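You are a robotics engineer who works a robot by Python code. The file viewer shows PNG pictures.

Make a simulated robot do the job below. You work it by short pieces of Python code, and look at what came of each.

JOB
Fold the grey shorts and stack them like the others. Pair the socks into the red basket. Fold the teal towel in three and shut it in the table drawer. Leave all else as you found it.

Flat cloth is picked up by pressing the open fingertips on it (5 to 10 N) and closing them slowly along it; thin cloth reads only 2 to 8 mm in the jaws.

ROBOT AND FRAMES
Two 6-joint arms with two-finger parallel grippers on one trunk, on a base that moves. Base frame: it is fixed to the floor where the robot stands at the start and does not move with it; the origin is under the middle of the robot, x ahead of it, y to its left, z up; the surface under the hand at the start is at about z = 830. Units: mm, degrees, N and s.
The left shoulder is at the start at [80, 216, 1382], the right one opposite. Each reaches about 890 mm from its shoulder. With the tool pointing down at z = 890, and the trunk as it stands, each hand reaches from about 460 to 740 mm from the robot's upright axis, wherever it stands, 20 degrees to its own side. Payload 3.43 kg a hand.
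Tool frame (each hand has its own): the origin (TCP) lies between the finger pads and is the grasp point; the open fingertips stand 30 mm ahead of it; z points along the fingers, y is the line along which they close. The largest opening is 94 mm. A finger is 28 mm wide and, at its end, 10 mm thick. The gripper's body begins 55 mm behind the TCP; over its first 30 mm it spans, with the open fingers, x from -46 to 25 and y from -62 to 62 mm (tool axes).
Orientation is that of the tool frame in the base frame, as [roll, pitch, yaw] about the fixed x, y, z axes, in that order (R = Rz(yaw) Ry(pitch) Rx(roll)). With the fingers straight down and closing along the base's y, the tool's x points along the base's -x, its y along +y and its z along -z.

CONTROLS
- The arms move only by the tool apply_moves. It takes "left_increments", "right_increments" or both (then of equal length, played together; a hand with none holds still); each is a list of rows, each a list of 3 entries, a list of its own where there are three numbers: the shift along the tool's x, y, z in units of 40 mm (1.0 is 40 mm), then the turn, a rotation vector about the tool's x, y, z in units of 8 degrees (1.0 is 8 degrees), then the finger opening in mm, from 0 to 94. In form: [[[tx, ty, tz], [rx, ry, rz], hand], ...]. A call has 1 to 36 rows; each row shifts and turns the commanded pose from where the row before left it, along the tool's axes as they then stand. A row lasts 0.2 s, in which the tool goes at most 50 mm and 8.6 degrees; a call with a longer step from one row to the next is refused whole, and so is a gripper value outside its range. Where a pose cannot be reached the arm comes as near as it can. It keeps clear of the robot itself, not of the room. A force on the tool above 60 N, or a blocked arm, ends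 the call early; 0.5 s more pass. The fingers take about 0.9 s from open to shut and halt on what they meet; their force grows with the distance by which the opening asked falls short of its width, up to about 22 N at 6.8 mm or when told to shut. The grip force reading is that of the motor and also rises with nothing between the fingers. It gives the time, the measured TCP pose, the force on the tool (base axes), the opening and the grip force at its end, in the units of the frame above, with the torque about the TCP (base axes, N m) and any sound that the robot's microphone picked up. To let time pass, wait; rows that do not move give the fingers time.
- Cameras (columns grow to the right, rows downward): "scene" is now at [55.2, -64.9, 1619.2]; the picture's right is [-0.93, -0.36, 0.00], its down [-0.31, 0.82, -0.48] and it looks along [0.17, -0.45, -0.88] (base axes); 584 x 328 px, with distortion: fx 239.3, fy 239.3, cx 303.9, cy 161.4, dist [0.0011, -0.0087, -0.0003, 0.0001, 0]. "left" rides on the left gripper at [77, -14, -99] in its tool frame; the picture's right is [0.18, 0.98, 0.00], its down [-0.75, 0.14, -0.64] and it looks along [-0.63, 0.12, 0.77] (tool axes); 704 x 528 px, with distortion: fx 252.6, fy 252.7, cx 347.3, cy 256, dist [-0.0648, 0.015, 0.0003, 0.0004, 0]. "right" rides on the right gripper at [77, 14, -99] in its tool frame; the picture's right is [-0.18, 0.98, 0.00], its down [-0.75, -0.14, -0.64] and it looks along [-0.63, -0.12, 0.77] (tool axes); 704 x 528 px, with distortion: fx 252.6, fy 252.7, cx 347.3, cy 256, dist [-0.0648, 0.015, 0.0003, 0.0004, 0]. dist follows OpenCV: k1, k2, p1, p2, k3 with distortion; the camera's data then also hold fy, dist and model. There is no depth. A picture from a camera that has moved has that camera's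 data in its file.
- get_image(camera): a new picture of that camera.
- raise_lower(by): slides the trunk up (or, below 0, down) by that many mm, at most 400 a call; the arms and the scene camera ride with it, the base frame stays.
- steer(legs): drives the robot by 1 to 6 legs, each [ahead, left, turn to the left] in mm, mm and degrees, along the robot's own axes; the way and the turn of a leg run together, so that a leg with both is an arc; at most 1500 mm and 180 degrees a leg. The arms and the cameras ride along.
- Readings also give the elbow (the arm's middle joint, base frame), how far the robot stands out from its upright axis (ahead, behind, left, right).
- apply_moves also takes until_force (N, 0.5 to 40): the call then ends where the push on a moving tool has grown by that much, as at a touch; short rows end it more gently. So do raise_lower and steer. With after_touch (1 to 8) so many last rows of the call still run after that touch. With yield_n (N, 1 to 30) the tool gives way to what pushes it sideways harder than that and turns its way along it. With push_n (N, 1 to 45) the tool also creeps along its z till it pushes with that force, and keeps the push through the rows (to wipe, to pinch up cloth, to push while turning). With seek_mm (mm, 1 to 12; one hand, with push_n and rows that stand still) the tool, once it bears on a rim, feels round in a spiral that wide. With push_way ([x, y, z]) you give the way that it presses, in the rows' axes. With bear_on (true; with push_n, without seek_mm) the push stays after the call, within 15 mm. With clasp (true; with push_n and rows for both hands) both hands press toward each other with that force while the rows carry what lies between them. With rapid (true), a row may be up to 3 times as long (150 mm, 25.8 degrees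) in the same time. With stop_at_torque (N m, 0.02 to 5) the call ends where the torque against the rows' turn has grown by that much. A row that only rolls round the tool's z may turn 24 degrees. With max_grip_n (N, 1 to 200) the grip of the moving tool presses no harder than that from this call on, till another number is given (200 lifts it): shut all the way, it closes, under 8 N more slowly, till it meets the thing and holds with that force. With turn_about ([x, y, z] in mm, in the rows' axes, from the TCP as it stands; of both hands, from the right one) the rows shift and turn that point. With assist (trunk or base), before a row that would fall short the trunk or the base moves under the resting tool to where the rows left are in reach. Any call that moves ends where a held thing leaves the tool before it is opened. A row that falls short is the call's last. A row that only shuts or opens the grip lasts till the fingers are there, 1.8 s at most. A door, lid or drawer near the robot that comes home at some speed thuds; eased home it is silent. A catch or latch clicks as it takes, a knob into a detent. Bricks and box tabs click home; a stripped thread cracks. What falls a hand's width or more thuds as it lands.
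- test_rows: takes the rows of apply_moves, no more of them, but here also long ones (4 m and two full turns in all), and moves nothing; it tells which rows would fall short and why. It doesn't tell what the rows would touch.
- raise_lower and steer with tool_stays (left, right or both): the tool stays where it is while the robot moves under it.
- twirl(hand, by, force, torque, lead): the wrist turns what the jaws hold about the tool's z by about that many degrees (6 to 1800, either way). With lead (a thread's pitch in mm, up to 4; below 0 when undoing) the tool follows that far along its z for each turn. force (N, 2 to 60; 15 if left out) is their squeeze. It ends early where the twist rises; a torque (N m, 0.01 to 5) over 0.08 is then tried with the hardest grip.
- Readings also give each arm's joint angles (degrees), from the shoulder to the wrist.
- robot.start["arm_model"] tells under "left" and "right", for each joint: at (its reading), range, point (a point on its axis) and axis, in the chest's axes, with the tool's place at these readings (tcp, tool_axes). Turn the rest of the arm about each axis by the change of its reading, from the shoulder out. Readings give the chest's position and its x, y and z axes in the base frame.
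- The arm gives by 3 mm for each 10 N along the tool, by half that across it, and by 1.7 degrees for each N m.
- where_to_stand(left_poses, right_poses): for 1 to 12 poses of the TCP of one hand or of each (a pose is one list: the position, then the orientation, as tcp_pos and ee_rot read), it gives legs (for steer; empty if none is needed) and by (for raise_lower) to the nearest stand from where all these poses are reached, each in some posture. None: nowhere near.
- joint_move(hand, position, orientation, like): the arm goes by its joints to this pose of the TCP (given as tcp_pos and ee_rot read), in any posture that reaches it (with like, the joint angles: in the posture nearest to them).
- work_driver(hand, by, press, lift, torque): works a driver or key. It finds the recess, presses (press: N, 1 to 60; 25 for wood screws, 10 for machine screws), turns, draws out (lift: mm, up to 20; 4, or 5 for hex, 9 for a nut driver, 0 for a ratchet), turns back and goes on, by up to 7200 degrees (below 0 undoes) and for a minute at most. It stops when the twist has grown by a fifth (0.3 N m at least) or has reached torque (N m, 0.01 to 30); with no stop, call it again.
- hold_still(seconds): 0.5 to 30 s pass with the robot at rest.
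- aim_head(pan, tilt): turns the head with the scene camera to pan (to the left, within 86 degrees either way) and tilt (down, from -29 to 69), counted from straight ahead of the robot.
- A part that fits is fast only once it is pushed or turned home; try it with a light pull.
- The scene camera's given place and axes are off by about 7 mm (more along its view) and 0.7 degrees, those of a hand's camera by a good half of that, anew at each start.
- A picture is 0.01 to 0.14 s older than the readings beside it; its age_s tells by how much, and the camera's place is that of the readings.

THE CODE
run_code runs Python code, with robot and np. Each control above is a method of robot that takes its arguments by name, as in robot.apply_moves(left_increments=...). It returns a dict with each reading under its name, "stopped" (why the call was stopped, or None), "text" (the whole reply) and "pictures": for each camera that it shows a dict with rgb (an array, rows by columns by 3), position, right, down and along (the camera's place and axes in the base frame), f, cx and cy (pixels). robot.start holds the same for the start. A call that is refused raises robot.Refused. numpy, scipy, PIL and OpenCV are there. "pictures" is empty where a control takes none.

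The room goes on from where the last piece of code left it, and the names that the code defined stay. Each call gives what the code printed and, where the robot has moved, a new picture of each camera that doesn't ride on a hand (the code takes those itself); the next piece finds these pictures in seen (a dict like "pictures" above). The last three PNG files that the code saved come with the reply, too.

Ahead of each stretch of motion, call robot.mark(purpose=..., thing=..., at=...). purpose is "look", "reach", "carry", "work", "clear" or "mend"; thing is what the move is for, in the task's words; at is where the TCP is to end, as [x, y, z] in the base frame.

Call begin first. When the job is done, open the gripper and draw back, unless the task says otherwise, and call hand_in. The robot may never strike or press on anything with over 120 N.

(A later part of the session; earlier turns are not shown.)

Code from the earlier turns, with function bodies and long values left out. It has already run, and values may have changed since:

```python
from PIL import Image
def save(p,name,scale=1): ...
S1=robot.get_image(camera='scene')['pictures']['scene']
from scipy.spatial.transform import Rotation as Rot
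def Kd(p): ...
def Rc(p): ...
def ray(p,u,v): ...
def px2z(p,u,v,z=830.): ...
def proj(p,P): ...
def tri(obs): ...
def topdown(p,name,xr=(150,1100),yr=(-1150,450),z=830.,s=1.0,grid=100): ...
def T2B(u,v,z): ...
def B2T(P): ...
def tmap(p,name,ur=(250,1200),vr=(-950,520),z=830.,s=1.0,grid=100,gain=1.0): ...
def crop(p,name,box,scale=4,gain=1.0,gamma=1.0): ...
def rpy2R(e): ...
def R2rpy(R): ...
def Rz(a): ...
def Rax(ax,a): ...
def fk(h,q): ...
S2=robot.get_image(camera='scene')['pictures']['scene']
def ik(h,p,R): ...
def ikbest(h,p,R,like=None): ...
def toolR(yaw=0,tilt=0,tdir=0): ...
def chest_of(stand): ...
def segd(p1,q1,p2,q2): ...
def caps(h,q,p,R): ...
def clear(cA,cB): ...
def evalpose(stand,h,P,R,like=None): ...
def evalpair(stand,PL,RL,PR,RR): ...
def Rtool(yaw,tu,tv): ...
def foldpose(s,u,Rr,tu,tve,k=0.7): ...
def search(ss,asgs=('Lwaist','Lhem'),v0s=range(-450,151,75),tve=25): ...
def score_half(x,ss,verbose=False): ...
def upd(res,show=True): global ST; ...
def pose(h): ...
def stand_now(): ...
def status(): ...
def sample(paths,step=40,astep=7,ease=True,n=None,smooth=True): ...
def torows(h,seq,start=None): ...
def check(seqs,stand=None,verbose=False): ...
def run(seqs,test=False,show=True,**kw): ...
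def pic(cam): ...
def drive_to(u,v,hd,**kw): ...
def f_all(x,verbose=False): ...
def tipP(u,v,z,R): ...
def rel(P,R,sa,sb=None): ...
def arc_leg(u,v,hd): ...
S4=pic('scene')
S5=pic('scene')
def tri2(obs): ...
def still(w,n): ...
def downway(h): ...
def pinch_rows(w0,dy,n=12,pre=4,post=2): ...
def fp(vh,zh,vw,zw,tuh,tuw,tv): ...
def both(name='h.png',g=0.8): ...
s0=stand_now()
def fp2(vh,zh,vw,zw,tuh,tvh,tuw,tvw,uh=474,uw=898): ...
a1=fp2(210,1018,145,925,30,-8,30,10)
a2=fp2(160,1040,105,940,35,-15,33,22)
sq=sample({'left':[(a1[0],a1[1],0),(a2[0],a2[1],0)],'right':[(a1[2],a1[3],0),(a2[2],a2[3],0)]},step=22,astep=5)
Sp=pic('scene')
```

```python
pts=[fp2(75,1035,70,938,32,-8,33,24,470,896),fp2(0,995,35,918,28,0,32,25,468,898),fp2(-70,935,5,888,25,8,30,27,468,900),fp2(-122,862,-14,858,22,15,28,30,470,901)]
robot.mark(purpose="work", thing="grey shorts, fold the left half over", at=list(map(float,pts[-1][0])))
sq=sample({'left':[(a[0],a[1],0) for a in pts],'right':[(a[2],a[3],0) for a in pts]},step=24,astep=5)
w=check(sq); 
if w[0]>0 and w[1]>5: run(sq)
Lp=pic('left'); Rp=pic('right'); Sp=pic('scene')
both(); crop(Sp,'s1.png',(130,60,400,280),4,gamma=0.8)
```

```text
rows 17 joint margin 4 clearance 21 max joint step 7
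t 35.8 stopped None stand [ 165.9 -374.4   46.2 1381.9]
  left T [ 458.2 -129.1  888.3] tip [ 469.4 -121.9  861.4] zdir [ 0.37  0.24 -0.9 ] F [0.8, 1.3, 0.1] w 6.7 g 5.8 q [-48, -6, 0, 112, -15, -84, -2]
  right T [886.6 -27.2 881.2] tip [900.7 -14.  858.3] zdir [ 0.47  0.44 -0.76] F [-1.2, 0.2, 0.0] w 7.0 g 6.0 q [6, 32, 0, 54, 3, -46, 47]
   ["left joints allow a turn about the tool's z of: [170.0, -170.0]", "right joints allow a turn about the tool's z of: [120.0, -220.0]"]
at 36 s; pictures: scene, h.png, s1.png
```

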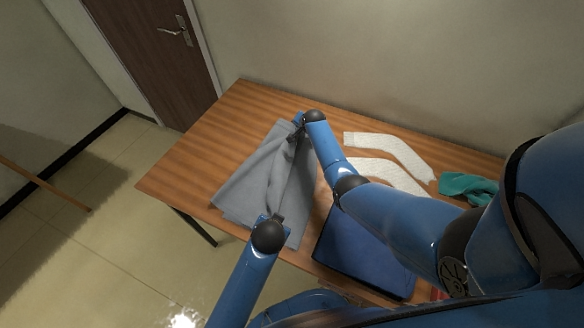

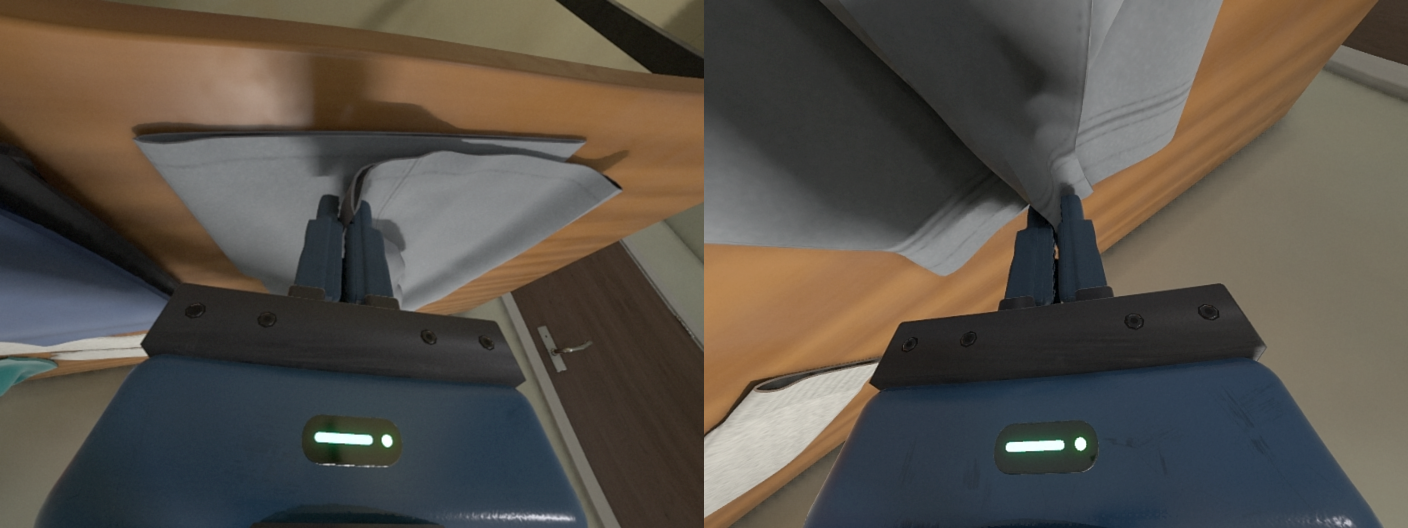

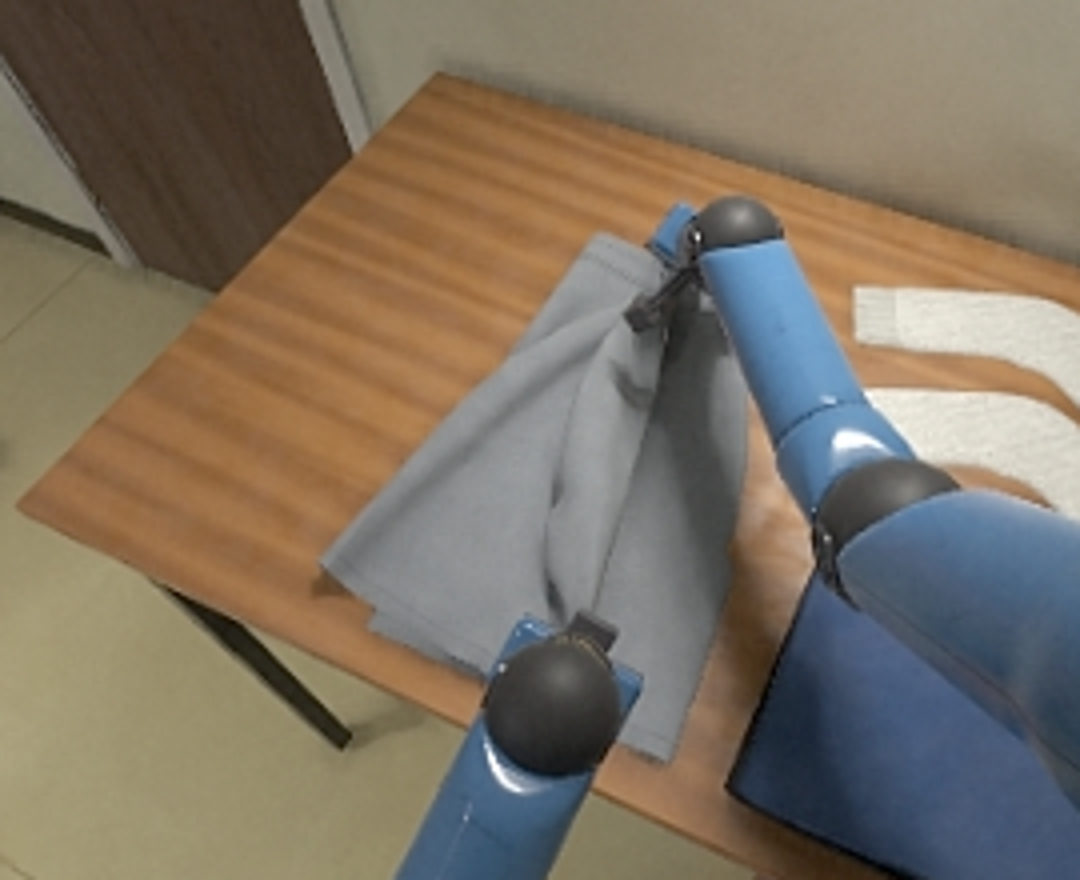

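```python
tmap(Sp,'t1.png',ur=(380,1000),vr=(-330,250),z=840,s=1.8,gain=1.2,grid=50)
a=tmap(Lp,None,ur=(380,700),vr=(-260,160),z=835,s=1.8,gain=1.2,grid=50); b=tmap(Rp,None,ur=(680,1000),vr=(-200,200),z=836,s=1.8,gain=1.2,grid=50)
Image.fromarray(np.hstack([a,b])).save('t2.png')
print(tri2([(Lp,621,188),(Sp,130+323/4-.4,60+562/4-.4)]), tri2([(Lp,585,141),(Sp,130+370/4-.4,60+628/4-.4)]), tri2([(Lp,135,137),(Sp,130+668/4-.4,60+760/4-.4)]))
```

```text
(array([465.6, 138.3, 845.9]), array([1.8, 1.8])) (array([437.7,  75.5, 820.8]), array([2.8, 2.8])) (array([ 434.1, -216.8,  839.6]), array([2.8, 2.8]))
at 36 s; pictures: t1.png, t2.png
```

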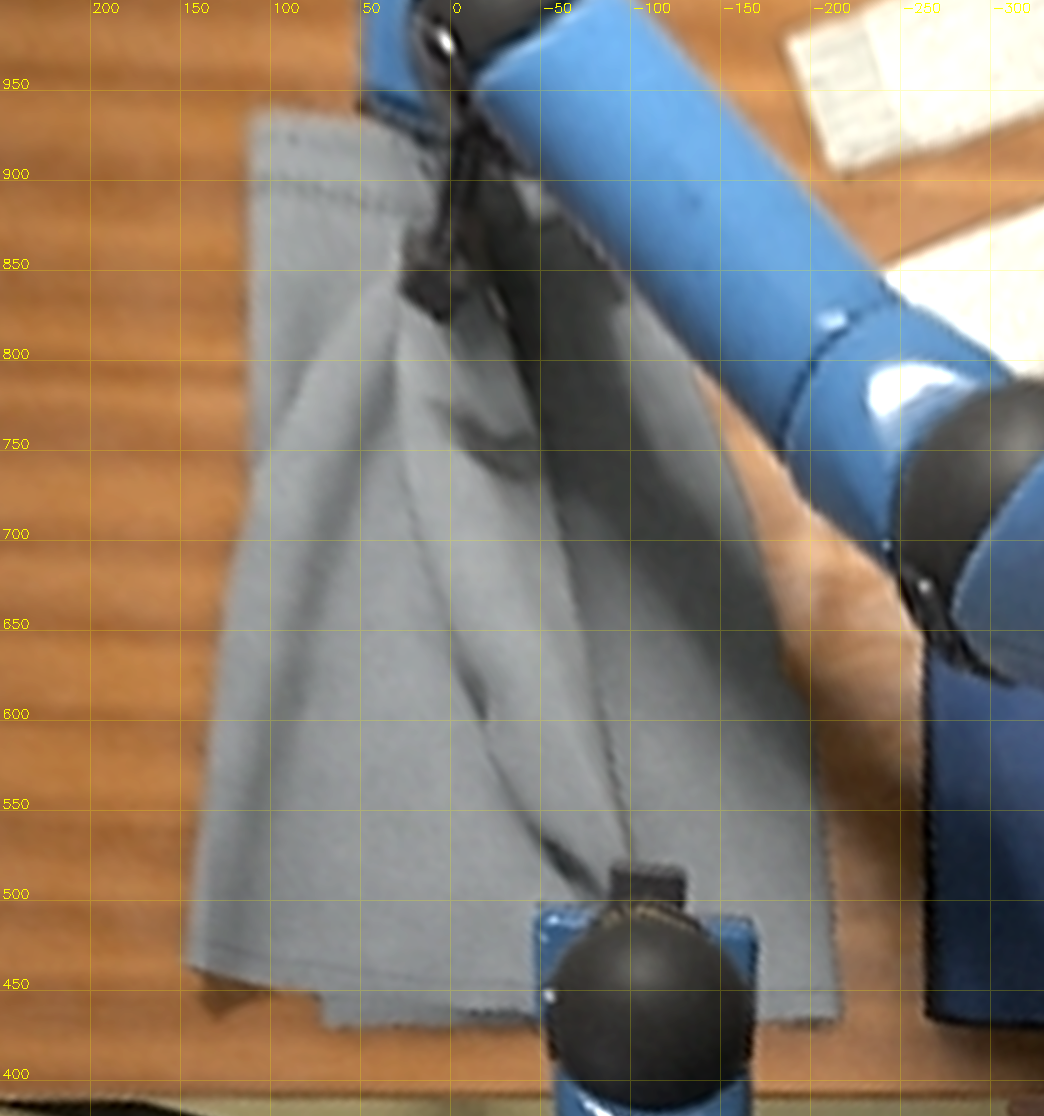

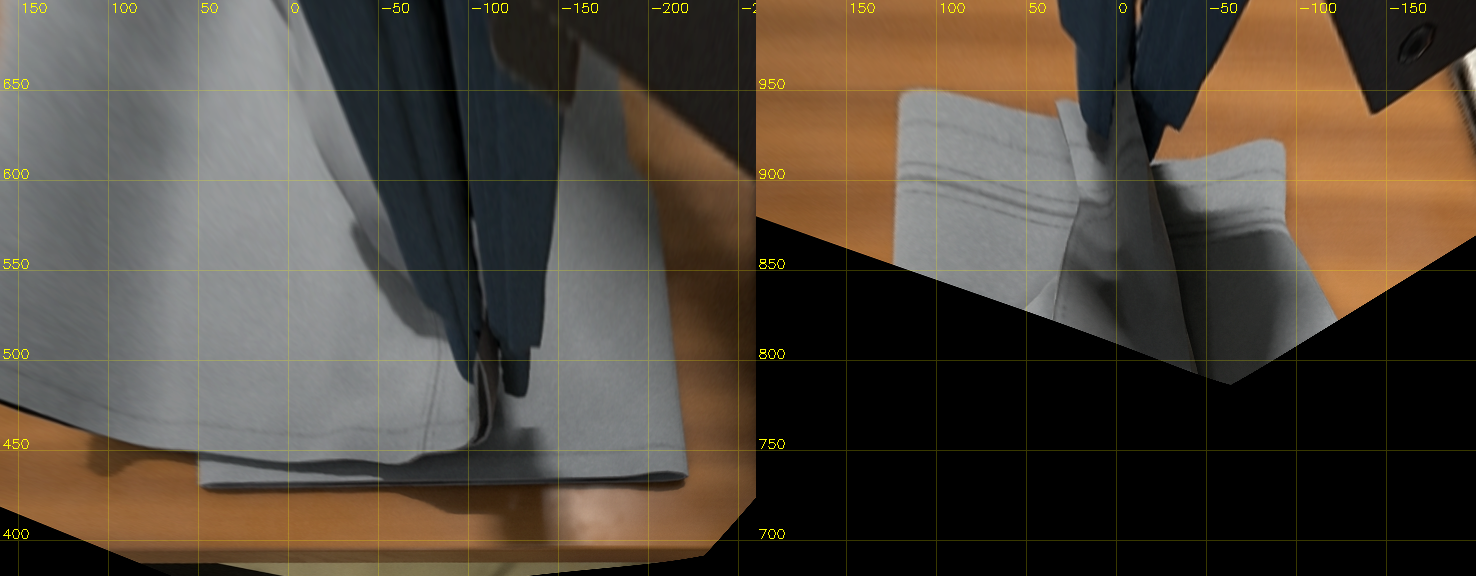

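```python
pts=[fp2(-172,856,-24,853,20,5,28,30,458,899)]
robot.mark(purpose="work", thing="grey shorts, match the legs", at=list(map(float,pts[-1][0])))
sq=sample({'left':[(a[0],a[1],0) for a in pts],'right':[(a[2],a[3],0) for a in pts]},step=15,astep=4)
w=check(sq); 
if w[0]>0 and w[1]>0: run(sq)
Lp=pic('left'); Rp=pic('right'); Sp=pic('scene')
both(); tmap(Sp,'t1.png',ur=(380,1000),vr=(-330,250),z=840,s=1.8,gain=1.2,grid=50)
```

```text
rows 5 joint margin 28 clearance 16 max joint step 2
t 37.5 stopped None stand [ 166.  -374.5   46.2 1381.9]
  left T [ 448.9 -175.   884.9] tip [ 459.3 -172.6  856.9] zdir [ 0.35  0.08 -0.93] F [5.7, 2.8, 0.5] w 6.7 g 5.3 q [-51, -6, 0, 113, -6, -87, 3]
  right T [884.7 -38.1 875.6] tip [898.7 -24.9 852.6] zdir [ 0.47  0.44 -0.77] F [-2.3, 1.1, 0.2] w 7.0 g 6.4 q [7, 31, 0, 56, 4, -46, 45]
   ["left joints allow a turn about the tool's z of: [170.0, -170.0]", "right joints allow a turn about the tool's z of: [120.0, -210.0]"]
at 37 s; pictures: scene, h.png, t1.png
```

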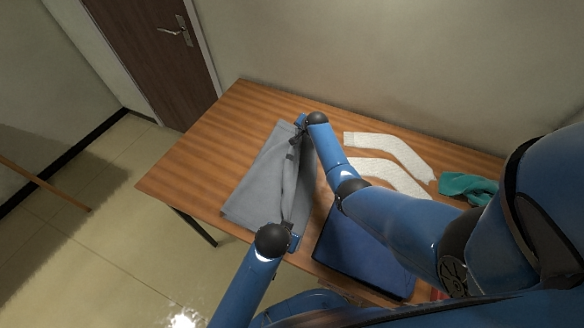

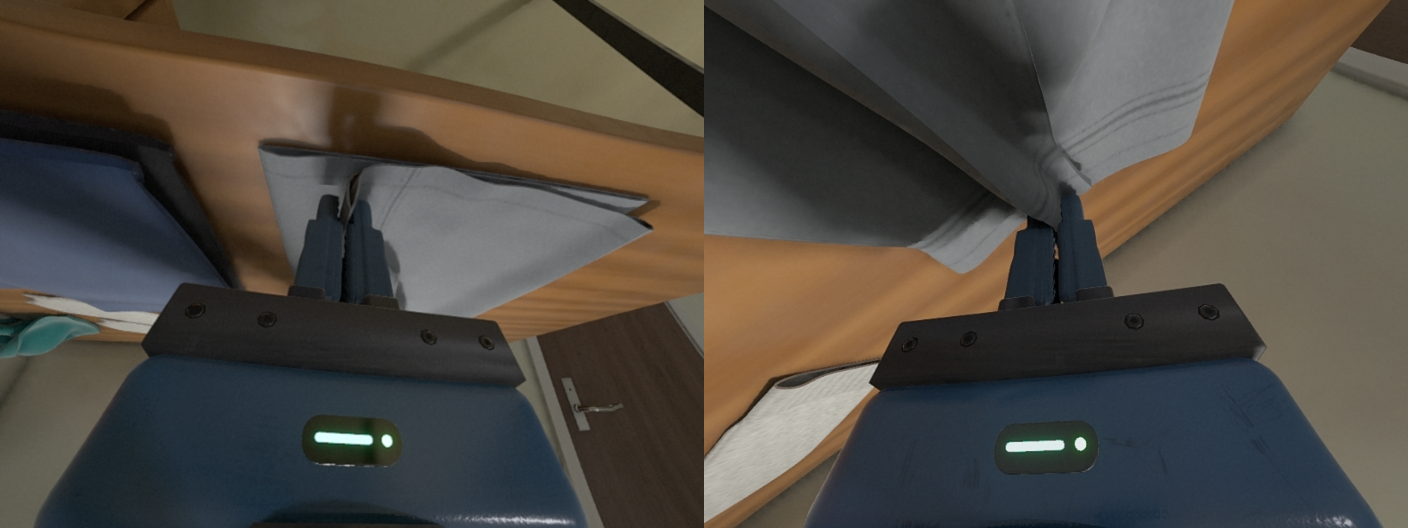

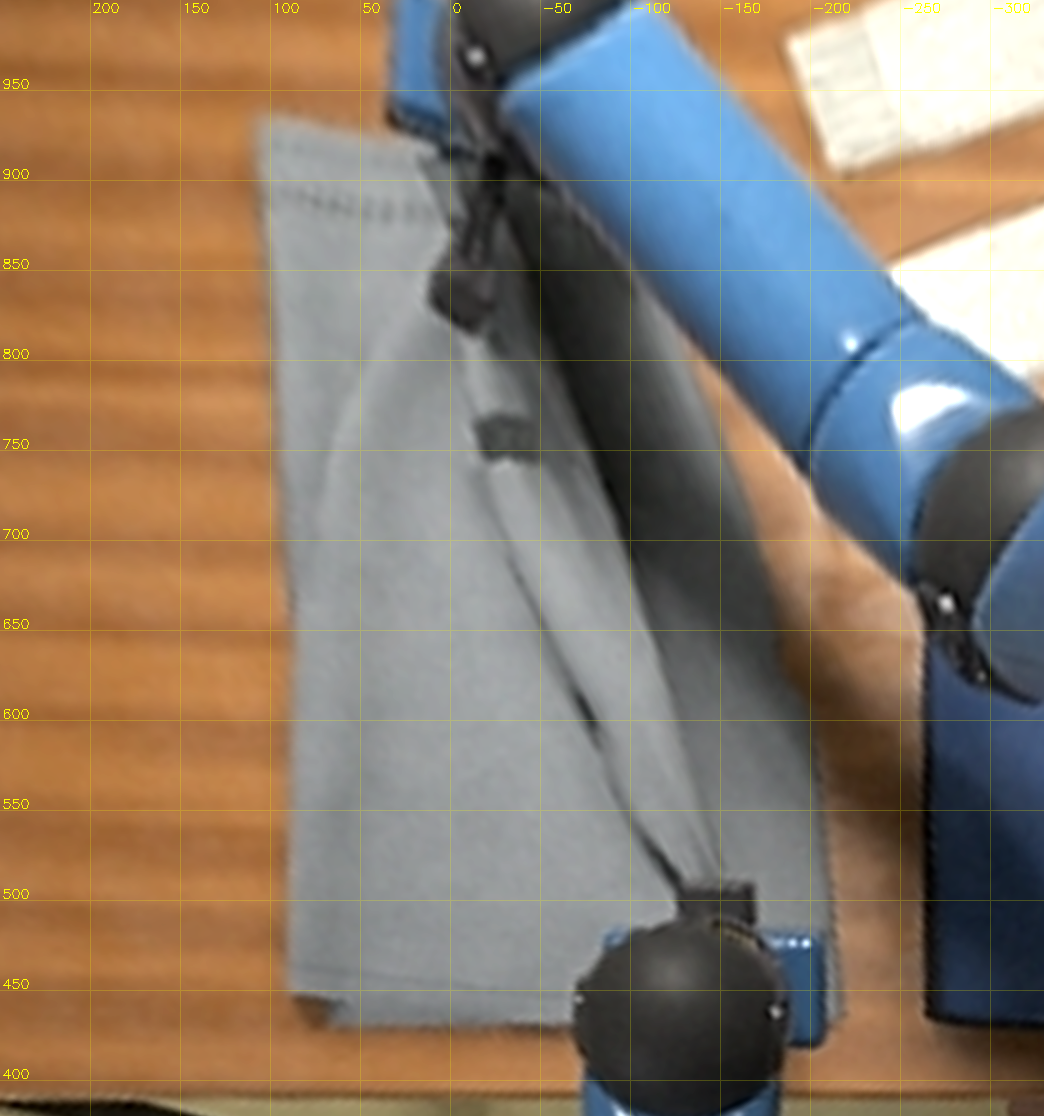

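```python
a1=fp2(-173,851,-27,850,20,0,28,10,466,898); a2=fp2(-188,850,-47,851,20,-3,28,-3,466,898)
robot.mark(purpose="clear", thing="grey shorts, let go of the edge", at=list(map(float,a2[0])))
sq=sample({'left':[(a1[0],a1[1],0),(a2[0],a2[1],38)],'right':[(a1[2],a1[3],0),(a2[2],a2[3],48)]},step=8,astep=6)
w=check(sq); 
if w[0]>0 and w[1]>0: run(sq)
Lp=pic('left'); Rp=pic('right'); Sp=pic('scene')
both(); tmap(Sp,'t1.png',ur=(380,1000),vr=(-330,250),z=840,s=1.8,gain=1.2,grid=50)
```

```text
rows 7 joint margin 16 clearance 17 max joint step 6
t 39.4 stopped None stand [ 165.9 -374.6   46.2 1381.9]
  left T [ 455.5 -186.   877.7] tip [ 465.6 -187.3  849.5] zdir [ 0.33 -0.04 -0.94] F [1.6, 1.5, 0.1] w 38.1 g 0.0 q [-48, -5, 0, 111, 2, -87, 2]
  right T [884.9 -44.2 878.6] tip [899.  -45.6 852.2] zdir [ 0.47 -0.05 -0.88] F [0.6, 1.8, -0.1] w 47.6 g 0.0 q [0, 48, 0, 28, -25, -61, 55]
   ["left joints allow a turn about the tool's z of: [170.0, -170.0]", "right joints allow a turn about the tool's z of: [110.0, -220.0]"]
at 40 s; pictures: scene, h.png, t1.png
```

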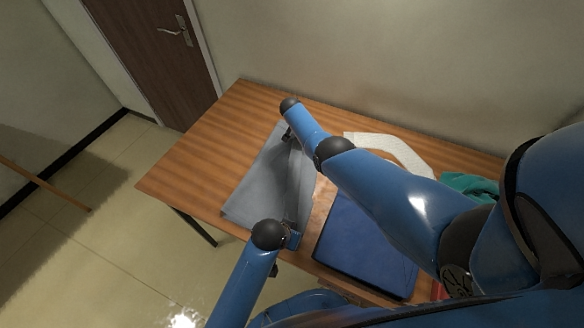

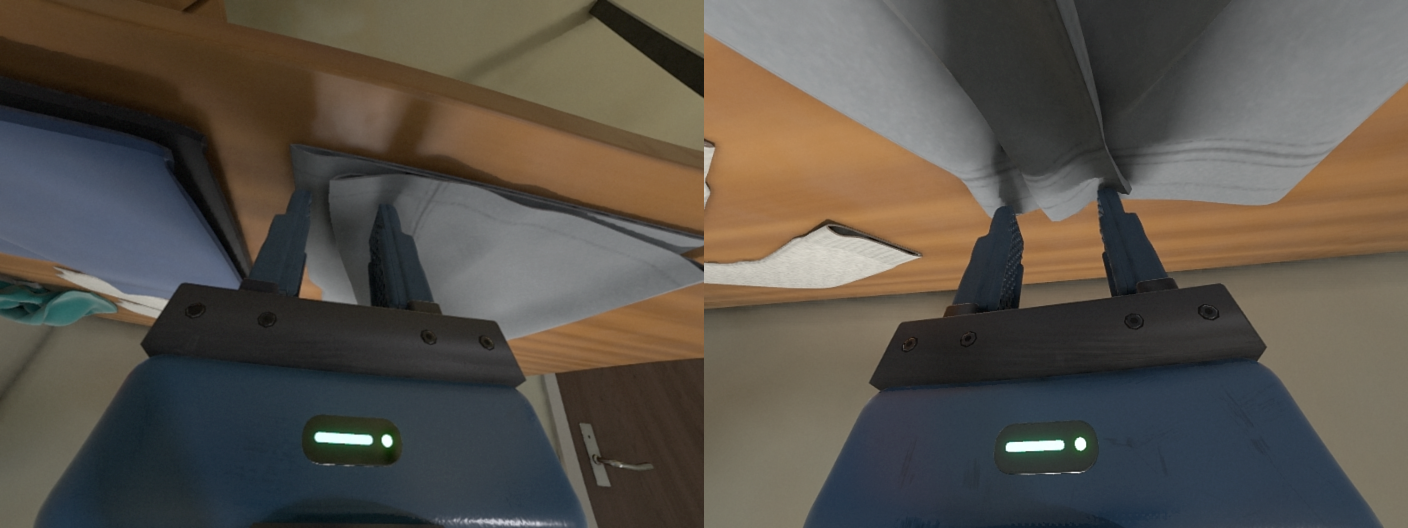

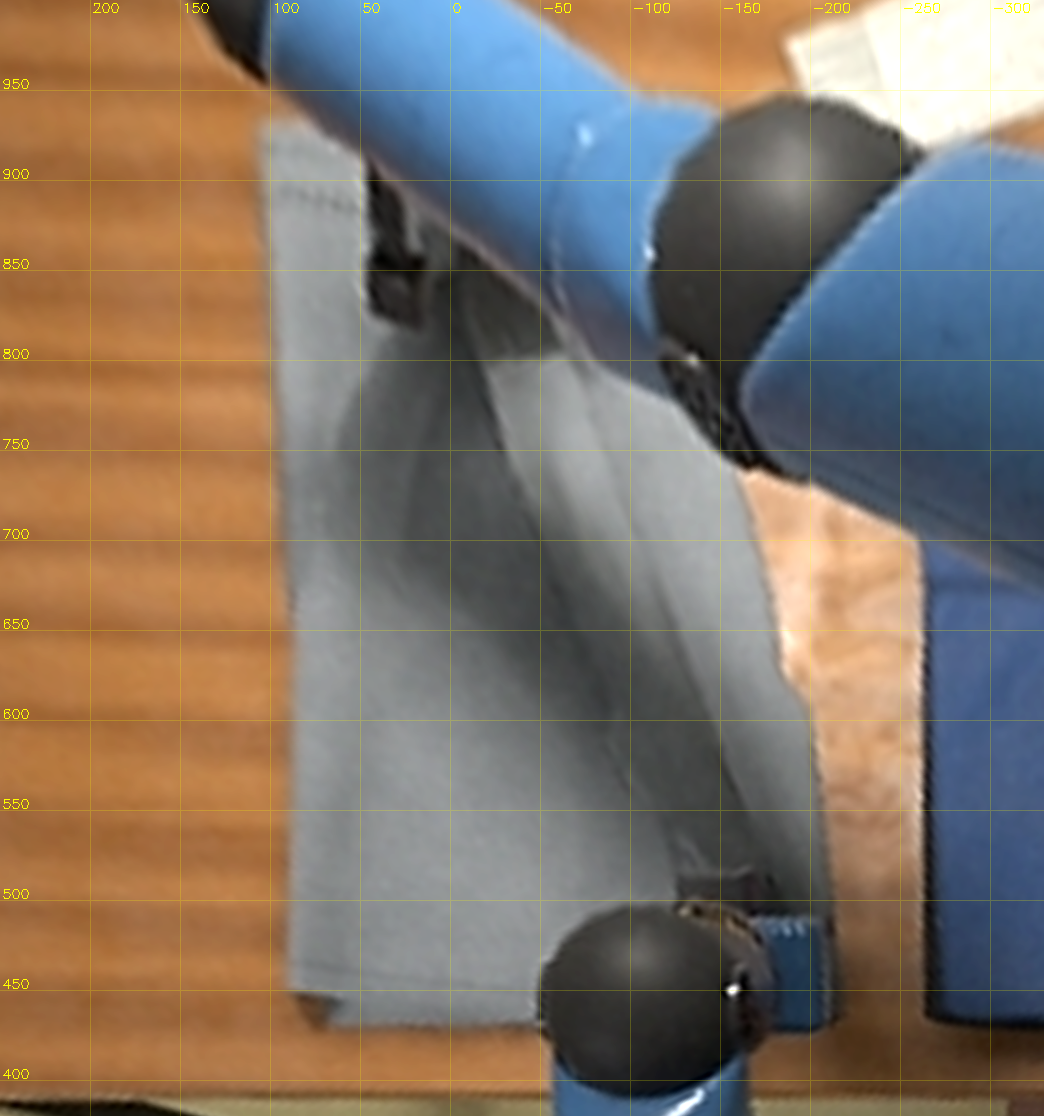

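```python
RW=Rtool(0,28,-4); RH=Rtool(0,20,-8)
robot.mark(purpose="work", thing="grey shorts, smooth the edge strip open", at=list(map(float,tipP(893,-130,851,RW))))
sq=sample({'left':[(tipP(466,-186,875,RH),RH,50),(tipP(470,-150,915,RH),RH,70),(tipP(480,-110,935,RH),RH,70)],
           'right':[(tipP(897,-75,850,RW),RW,48),(tipP(893,-130,851,RW),RW,48),(tipP(890,-150,885,RW),RW,48)]},step=16,astep=6)
w=check(sq); 
if w[0]>0 and w[1]>0: run(sq)
Lp=pic('left'); Rp=pic('right'); Sp=pic('scene')
both(); tmap(Sp,'t1.png',ur=(380,1000),vr=(-330,250),z=840,s=1.8,gain=1.2,grid=50)
```

```text
rows 10 joint margin 12 clearance 22 max joint step 6
t 42.1 stopped None stand [ 165.9 -374.5   46.2 1381.9]
  left T [ 469.1 -105.7  962.9] tip [ 479.5 -109.6  935. ] zdir [ 0.35 -0.13 -0.93] F [-0.2, 1.1, 0.3] w 71.1 g 0.1 q [-31, 2, 0, 118, 13, -103, -9]
  right T [ 875.3 -148.9  910.7] tip [ 889.3 -150.8  884.2] zdir [ 0.47 -0.06 -0.88] F [-1.0, 0.0, 0.1] w 47.6 g 0.0 q [7, 28, 0, 71, -20, -80, 39]
   ["left joints allow a turn about the tool's z of: [160.0, -180.0]", "right joints allow a turn about the tool's z of: [130.0, -210.0]"]
at 42 s; pictures: scene, h.png, t1.png
```

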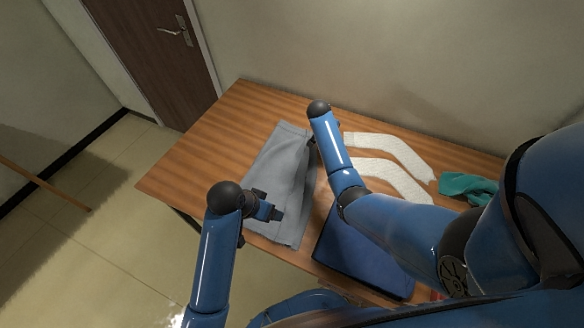

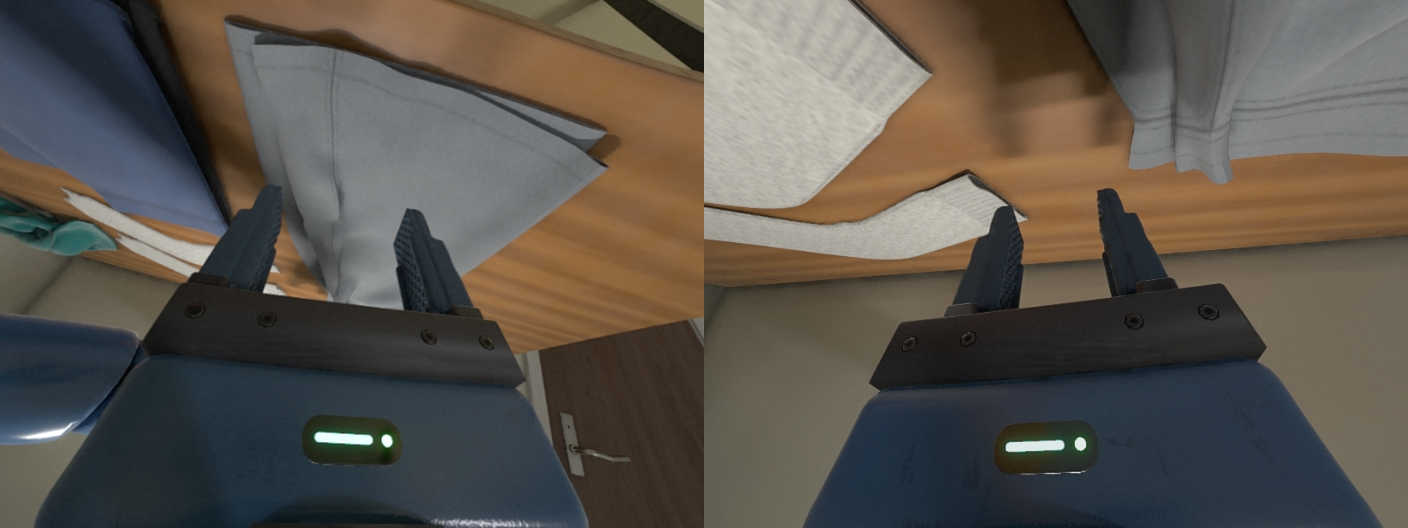

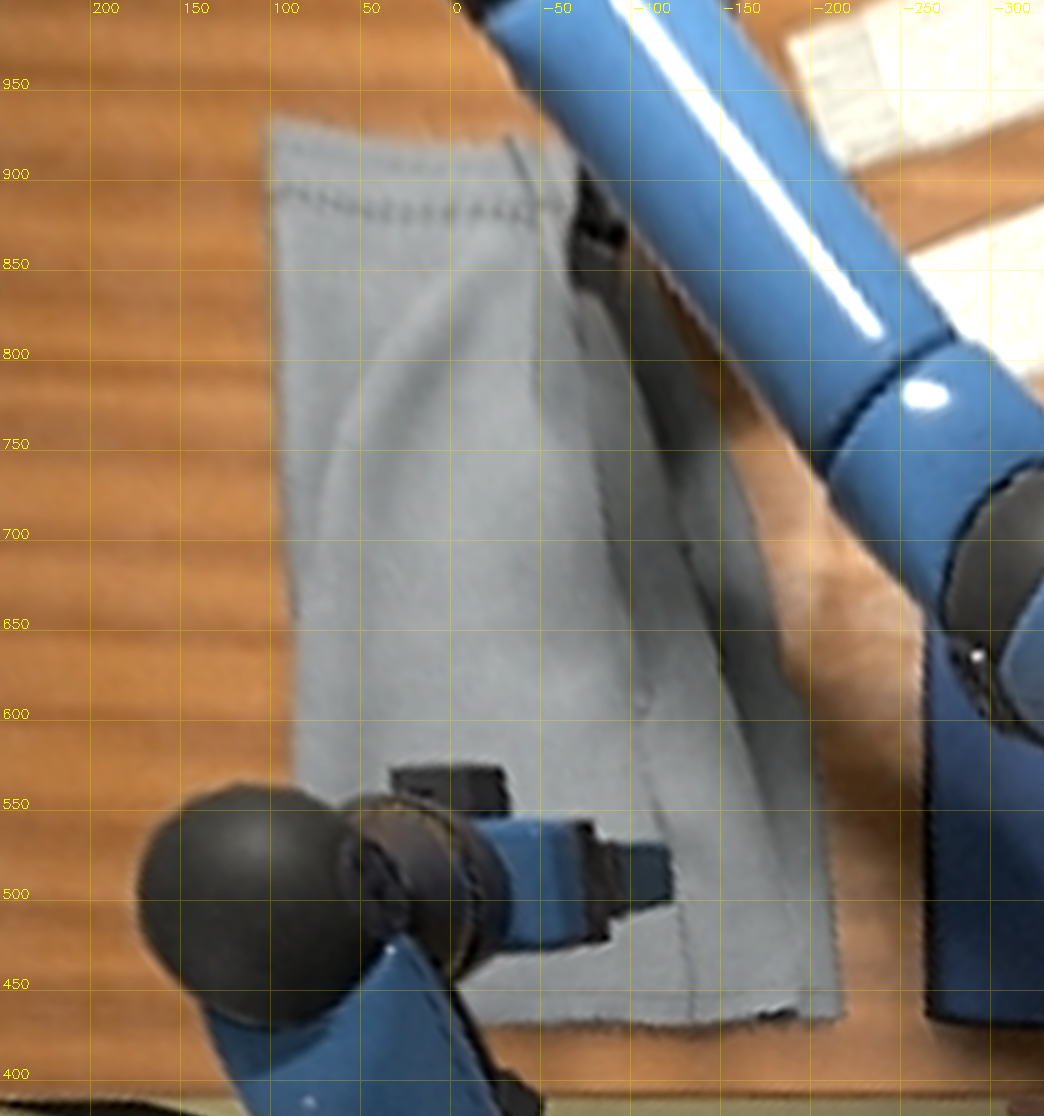

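```python
crop(Rp,'c1.png',(340,0,704,230),3.5,gamma=0.7)
crop(Lp,'c2.png',(200,0,500,320),3.5,gamma=0.8)
crop(Sp,'c3.png',(210,105,340,260),7,gamma=0.9)
```

```text
at 42 s; pictures: c1.png, c2.png, c3.png
```

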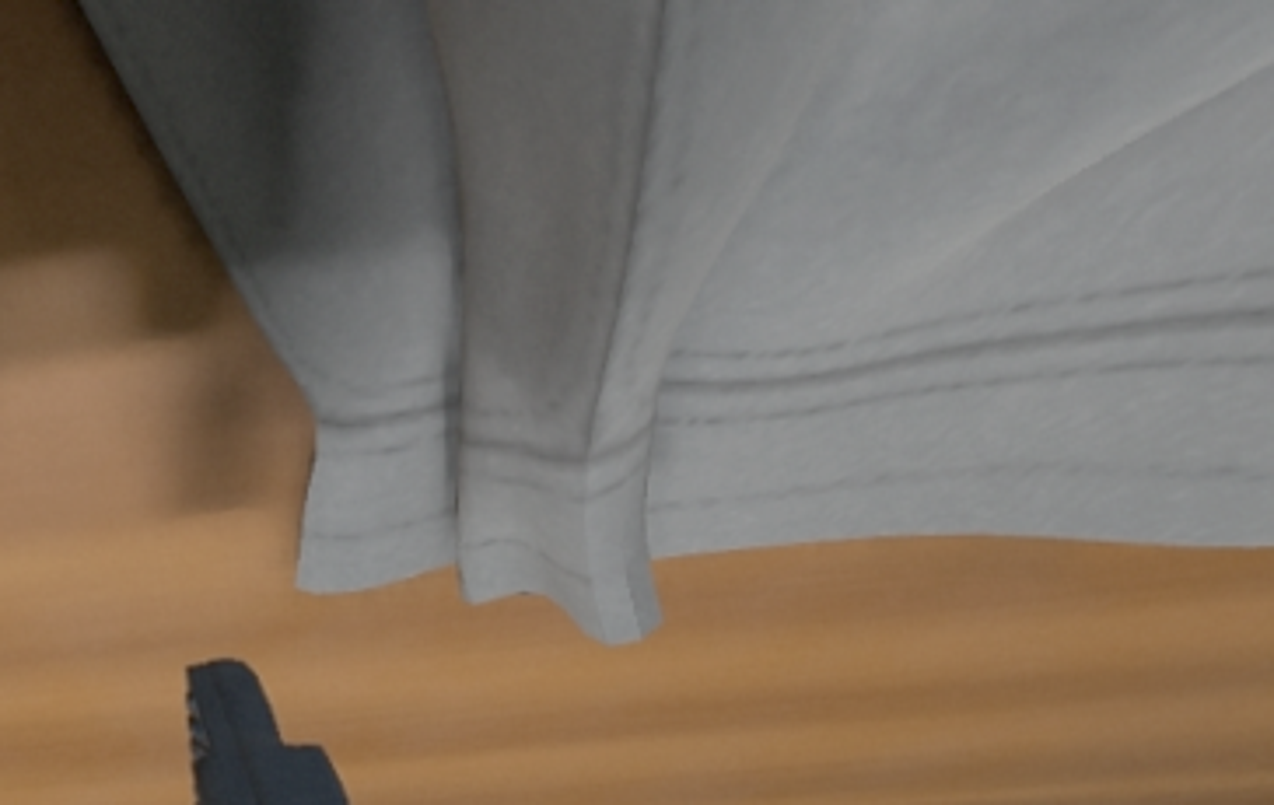

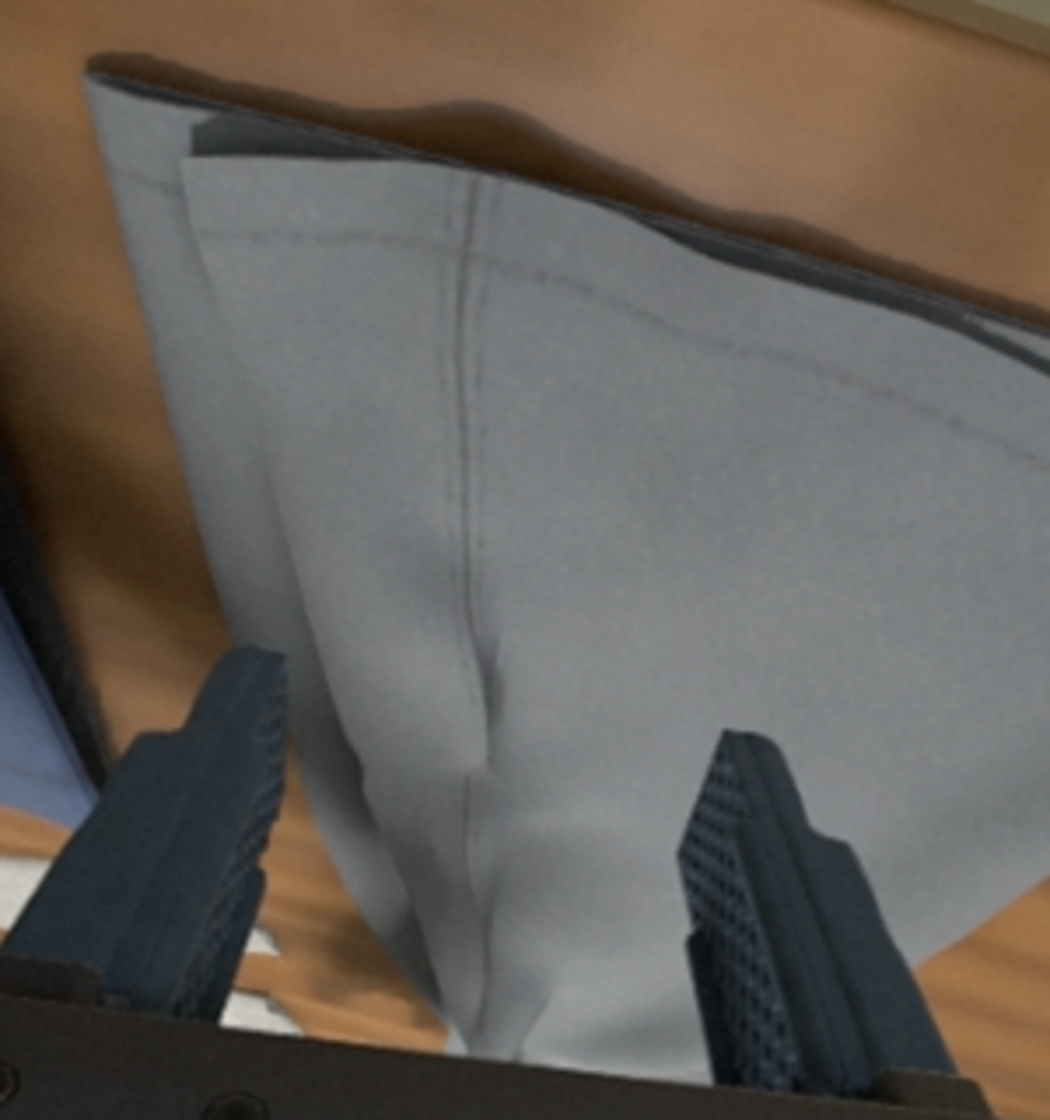

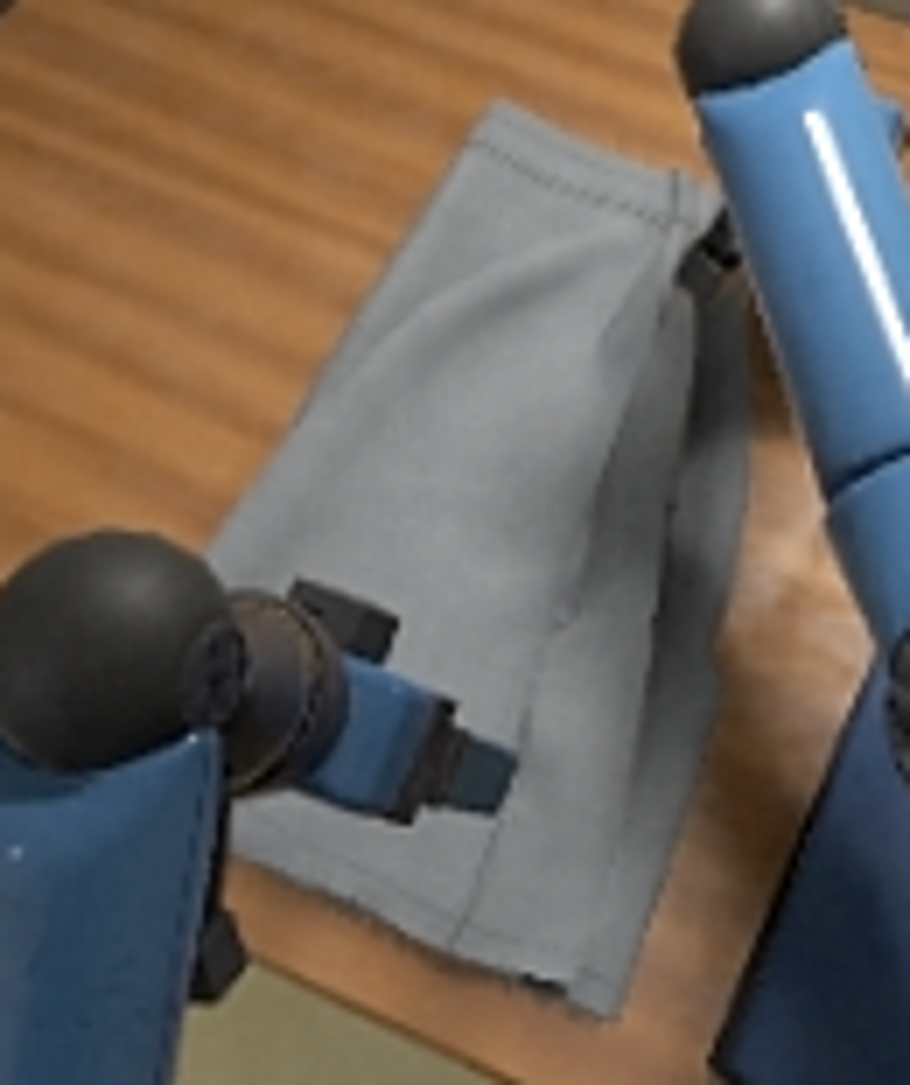

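```python
from scipy.optimize import least_squares
def q(x,y,k=2.5,ox=0,oy=0): return (ox+(x+.5)/k-.5, oy+(y+.5)/k-.5)
obs=[(S1,dict(tFL=q(467,608),tBL=q(591,274),tBR=q(1219,299),wL=q(639,337),wR=q(851,348),hL=q(486,581),hR=q(951,608),cr=q(728,477),s1a=q(894,329),s1b=q(912,357),s2a=q(908,388),s2b=q(929,420))),
(S2,dict(tFL=q(601,307),tBL=q(787,2),wL=q(822,89),wR=q(1046,163),hL=q(622,291),hR=q(1050,457),cr=q(866,265),s1a=q(1107,158),s1b=q(1110,198),s2a=q(1095,228),s2b=q(1103,274))),
(S4,dict(tBL=q(567,215),tBR=q(1205,229),wL=q(621,280),wR=q(836,287),cr=q(716,421),s1a=q(880,266),s1b=q(897,294),s2a=q(895,324),s2b=q(916,357))),
(S5,dict(tFL=(199,228),tBL=(296,100))),
(Sp,dict(tFL=q(17,509,4,130,60),tBL=q(439,71,4,130,60),s1a=q(853,287,4,130,60),s1b=q(857,343,4,130,60),hR=q(668,760,4,130,60)))]
names=sorted({n for _,o in obs for n in o})
known=dict(tFL=(398,423),hL=(434,407),wL=(924,291),hR=(432,-217),cr=(623,97))
for n,(a,b) in dict(s1a=(1027-704,218),s2a=(933-704,73)).items(): known[n]=tuple(B2T(px2z(Rp,a,b,832))[:2]); print(n,known[n])
def corr(p,x):
    R=Rc(p); d=dict(p); d['position']=np.array(p['position'])+R.T@x[:3]
    R2=Rot.from_rotvec(np.radians(x[3:6])).as_matrix()@R; d['right'],d['down'],d['along']=R2
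    if len(x)>6: d['f']=p['f']*(1+x[6]/100); d['fy']=p['fy']*(1+x[6]/100)
    return d
def resid(x):
    pts={n:x[7+2*i:9+2*i] for i,n in enumerate(names)}; r=[]
    for p,o in obs:
        pc=corr(p,x[:7])
        for n,uv in o.items(): r+=list((proj(pc,T2B(*pts[n],829 if n[0]=='t' else 833))[0]-uv)/0.7)
    for n,k in known.items(): r+=list((pts[n]-k)/(3 if n!='s1a' else 6))
    r+=list(x[:3]/np.array([5,5,9]))+list(x[3:6]/0.6)+[x[6]/1.0]
    return np.array(r)
x0=np.zeros(7+2*len(names))
for i,n in enumerate(names):
    p,o=[(p,o) for p,o in obs if n in o][0]; x0[7+2*i:9+2*i]=B2T(px2z(p,*o[n]))[:2]
sol=least_squares(resid,x0,loss='soft_l1'); XS=sol.x[:7]; print(XS.round(2),np.sqrt(np.mean(sol.fun**2)))
print({n:sol.x[7+2*i:9+2*i].round().tolist() for i,n in enumerate(names)})
HIST=[]
def look(hands=True):
    global Lp,Rp,Sp
    Sp=corr(pic('scene'),XS)
    if hands: Lp=pic('left'); Rp=pic('right')
    HIST.append((Sp,Lp,Rp))
look()
print('seam at hem',tri2([(Lp,*q(468,170,3.5,200,0)),(Sp,*q(453,945,7,210,105))]))
print('seam bump',tri2([(Lp,*q(485,770,3.5,200,0)),(Sp,*q(552,630,7,210,105))]))
print('upper hem corner',tri2([(Lp,*q(187,158,3.5,200,0)),(Sp,*q(568,985,7,210,105))]))
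print('lower hem corner',tri2([(Lp,*q(87,76,3.5,200,0)),(Sp,*q(617,1022,7,210,105))]))
print('waist pleat top',tri2([(Rp,*q(650,635,3.5,340,0)),(Sp,*q(675,168,7,210,105))]))
tmap(Sp,'t1.png',ur=(380,1000),vr=(-330,250),z=840,s=1.8,gain=1.2,grid=50)
```

```text
s1a (np.float64(973.0096212352312), np.float64(-188.77512037015208))
s2a (np.float64(827.5534717666476), np.float64(-199.28550087027776))
[-3.99  4.59  9.7   0.14 -0.37  0.29  1.03] 0.7107837951181165
{'cr': [621.0, 96.0], 'hL': [433.0, 409.0], 'hR': [436.0, -220.0], 's1a': [974.0, -189.0], 's1b': [900.0, -215.0], 's2a': [828.0, -202.0], 's2b': [755.0, -230.0], 'tBL': [1104.0, 427.0], 'tBR': [1114.0, -857.0], 'tFL': [397.0, 425.0], 'wL': [923.0, 290.0], 'wR': [919.0, -104.0]}
seam at hem (array([ 430.9, -143.3,  852.1]), array([2.2, 2.2]))
seam bump (array([ 591.3, -115.5,  852.2]), array([2.5, 2.5]))
upper hem corner (array([ 439.3, -196.7,  849.5]), array([0.2, 0.2]))
lower hem corner (array([ 436.5, -221.7,  835.6]), array([0.4, 0.4]))
waist pleat top (array([885.1, -50.6, 874.2]), array([0.4, 0.4]))
at 42 s; pictures: t1.png
```

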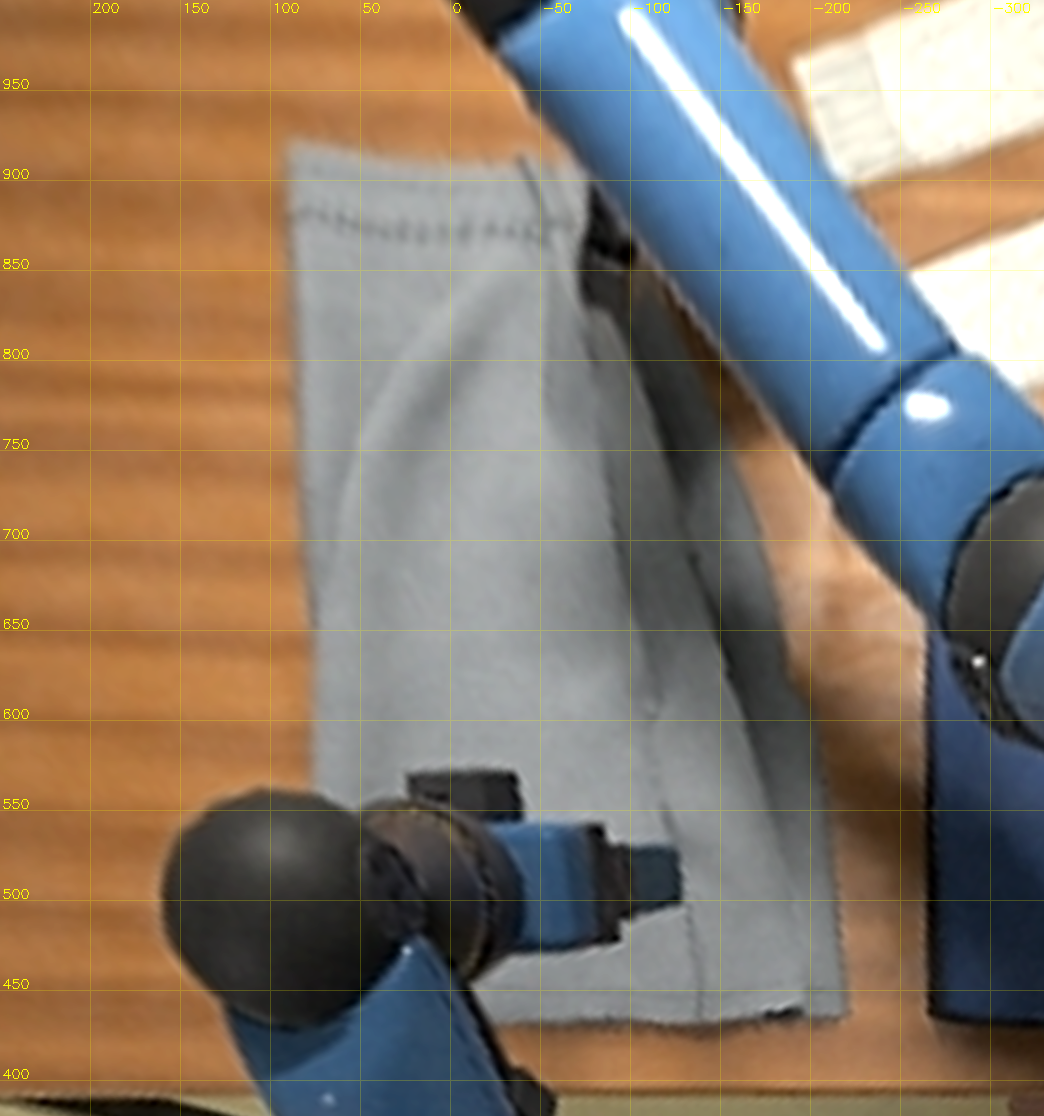

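```python
RH=Rtool(0,20,0); RW=Rtool(0,28,0)
robot.mark(purpose="mend", thing="grey shorts, rolled side seam", at=list(map(float,tipP(460,-141,843,RH))))
sq=sample({'left':[(tipP(468,-128,905,RH),RH,58),(tipP(461,-140,872,RH),RH,50),(tipP(460,-141,843,RH),RH,50)],
           'right':[(tipP(888,-110,905,RW),RW,56),(tipP(888,-53,897,RW),RW,58),(tipP(888,-51,853,RW),RW,58)]},step=22,astep=6)
w=check(sq); 
if w[0]>0 and w[1]>0: run(sq)
look(); both()
```

```text
rows 9 joint margin 14 clearance 27 max joint step 6
t 44.4 stopped None stand [ 165.9 -374.6   46.2 1381.9]
  left T [ 449.4 -141.3  871.8] tip [ 459.6 -141.4  843.6] zdir [ 0.34 -0.   -0.94] F [-0.5, 2.6, -1.5] w 50.1 g 0.1 q [-41, -6, 0, 111, 2, -85, -4]
  right T [873.6 -50.1 880.1] tip [887.9 -50.1 853.7] zdir [ 0.47 -0.   -0.88] F [1.2, 0.5, 1.0] w 58.5 g 0.0 q [0, 41, 0, 43, -22, -65, 52]
   ["left joints allow a turn about the tool's z of: [160.0, -170.0]", "right joints allow a turn about the tool's z of: [120.0, -220.0]"]
at 44 s; pictures: scene, h.png
```

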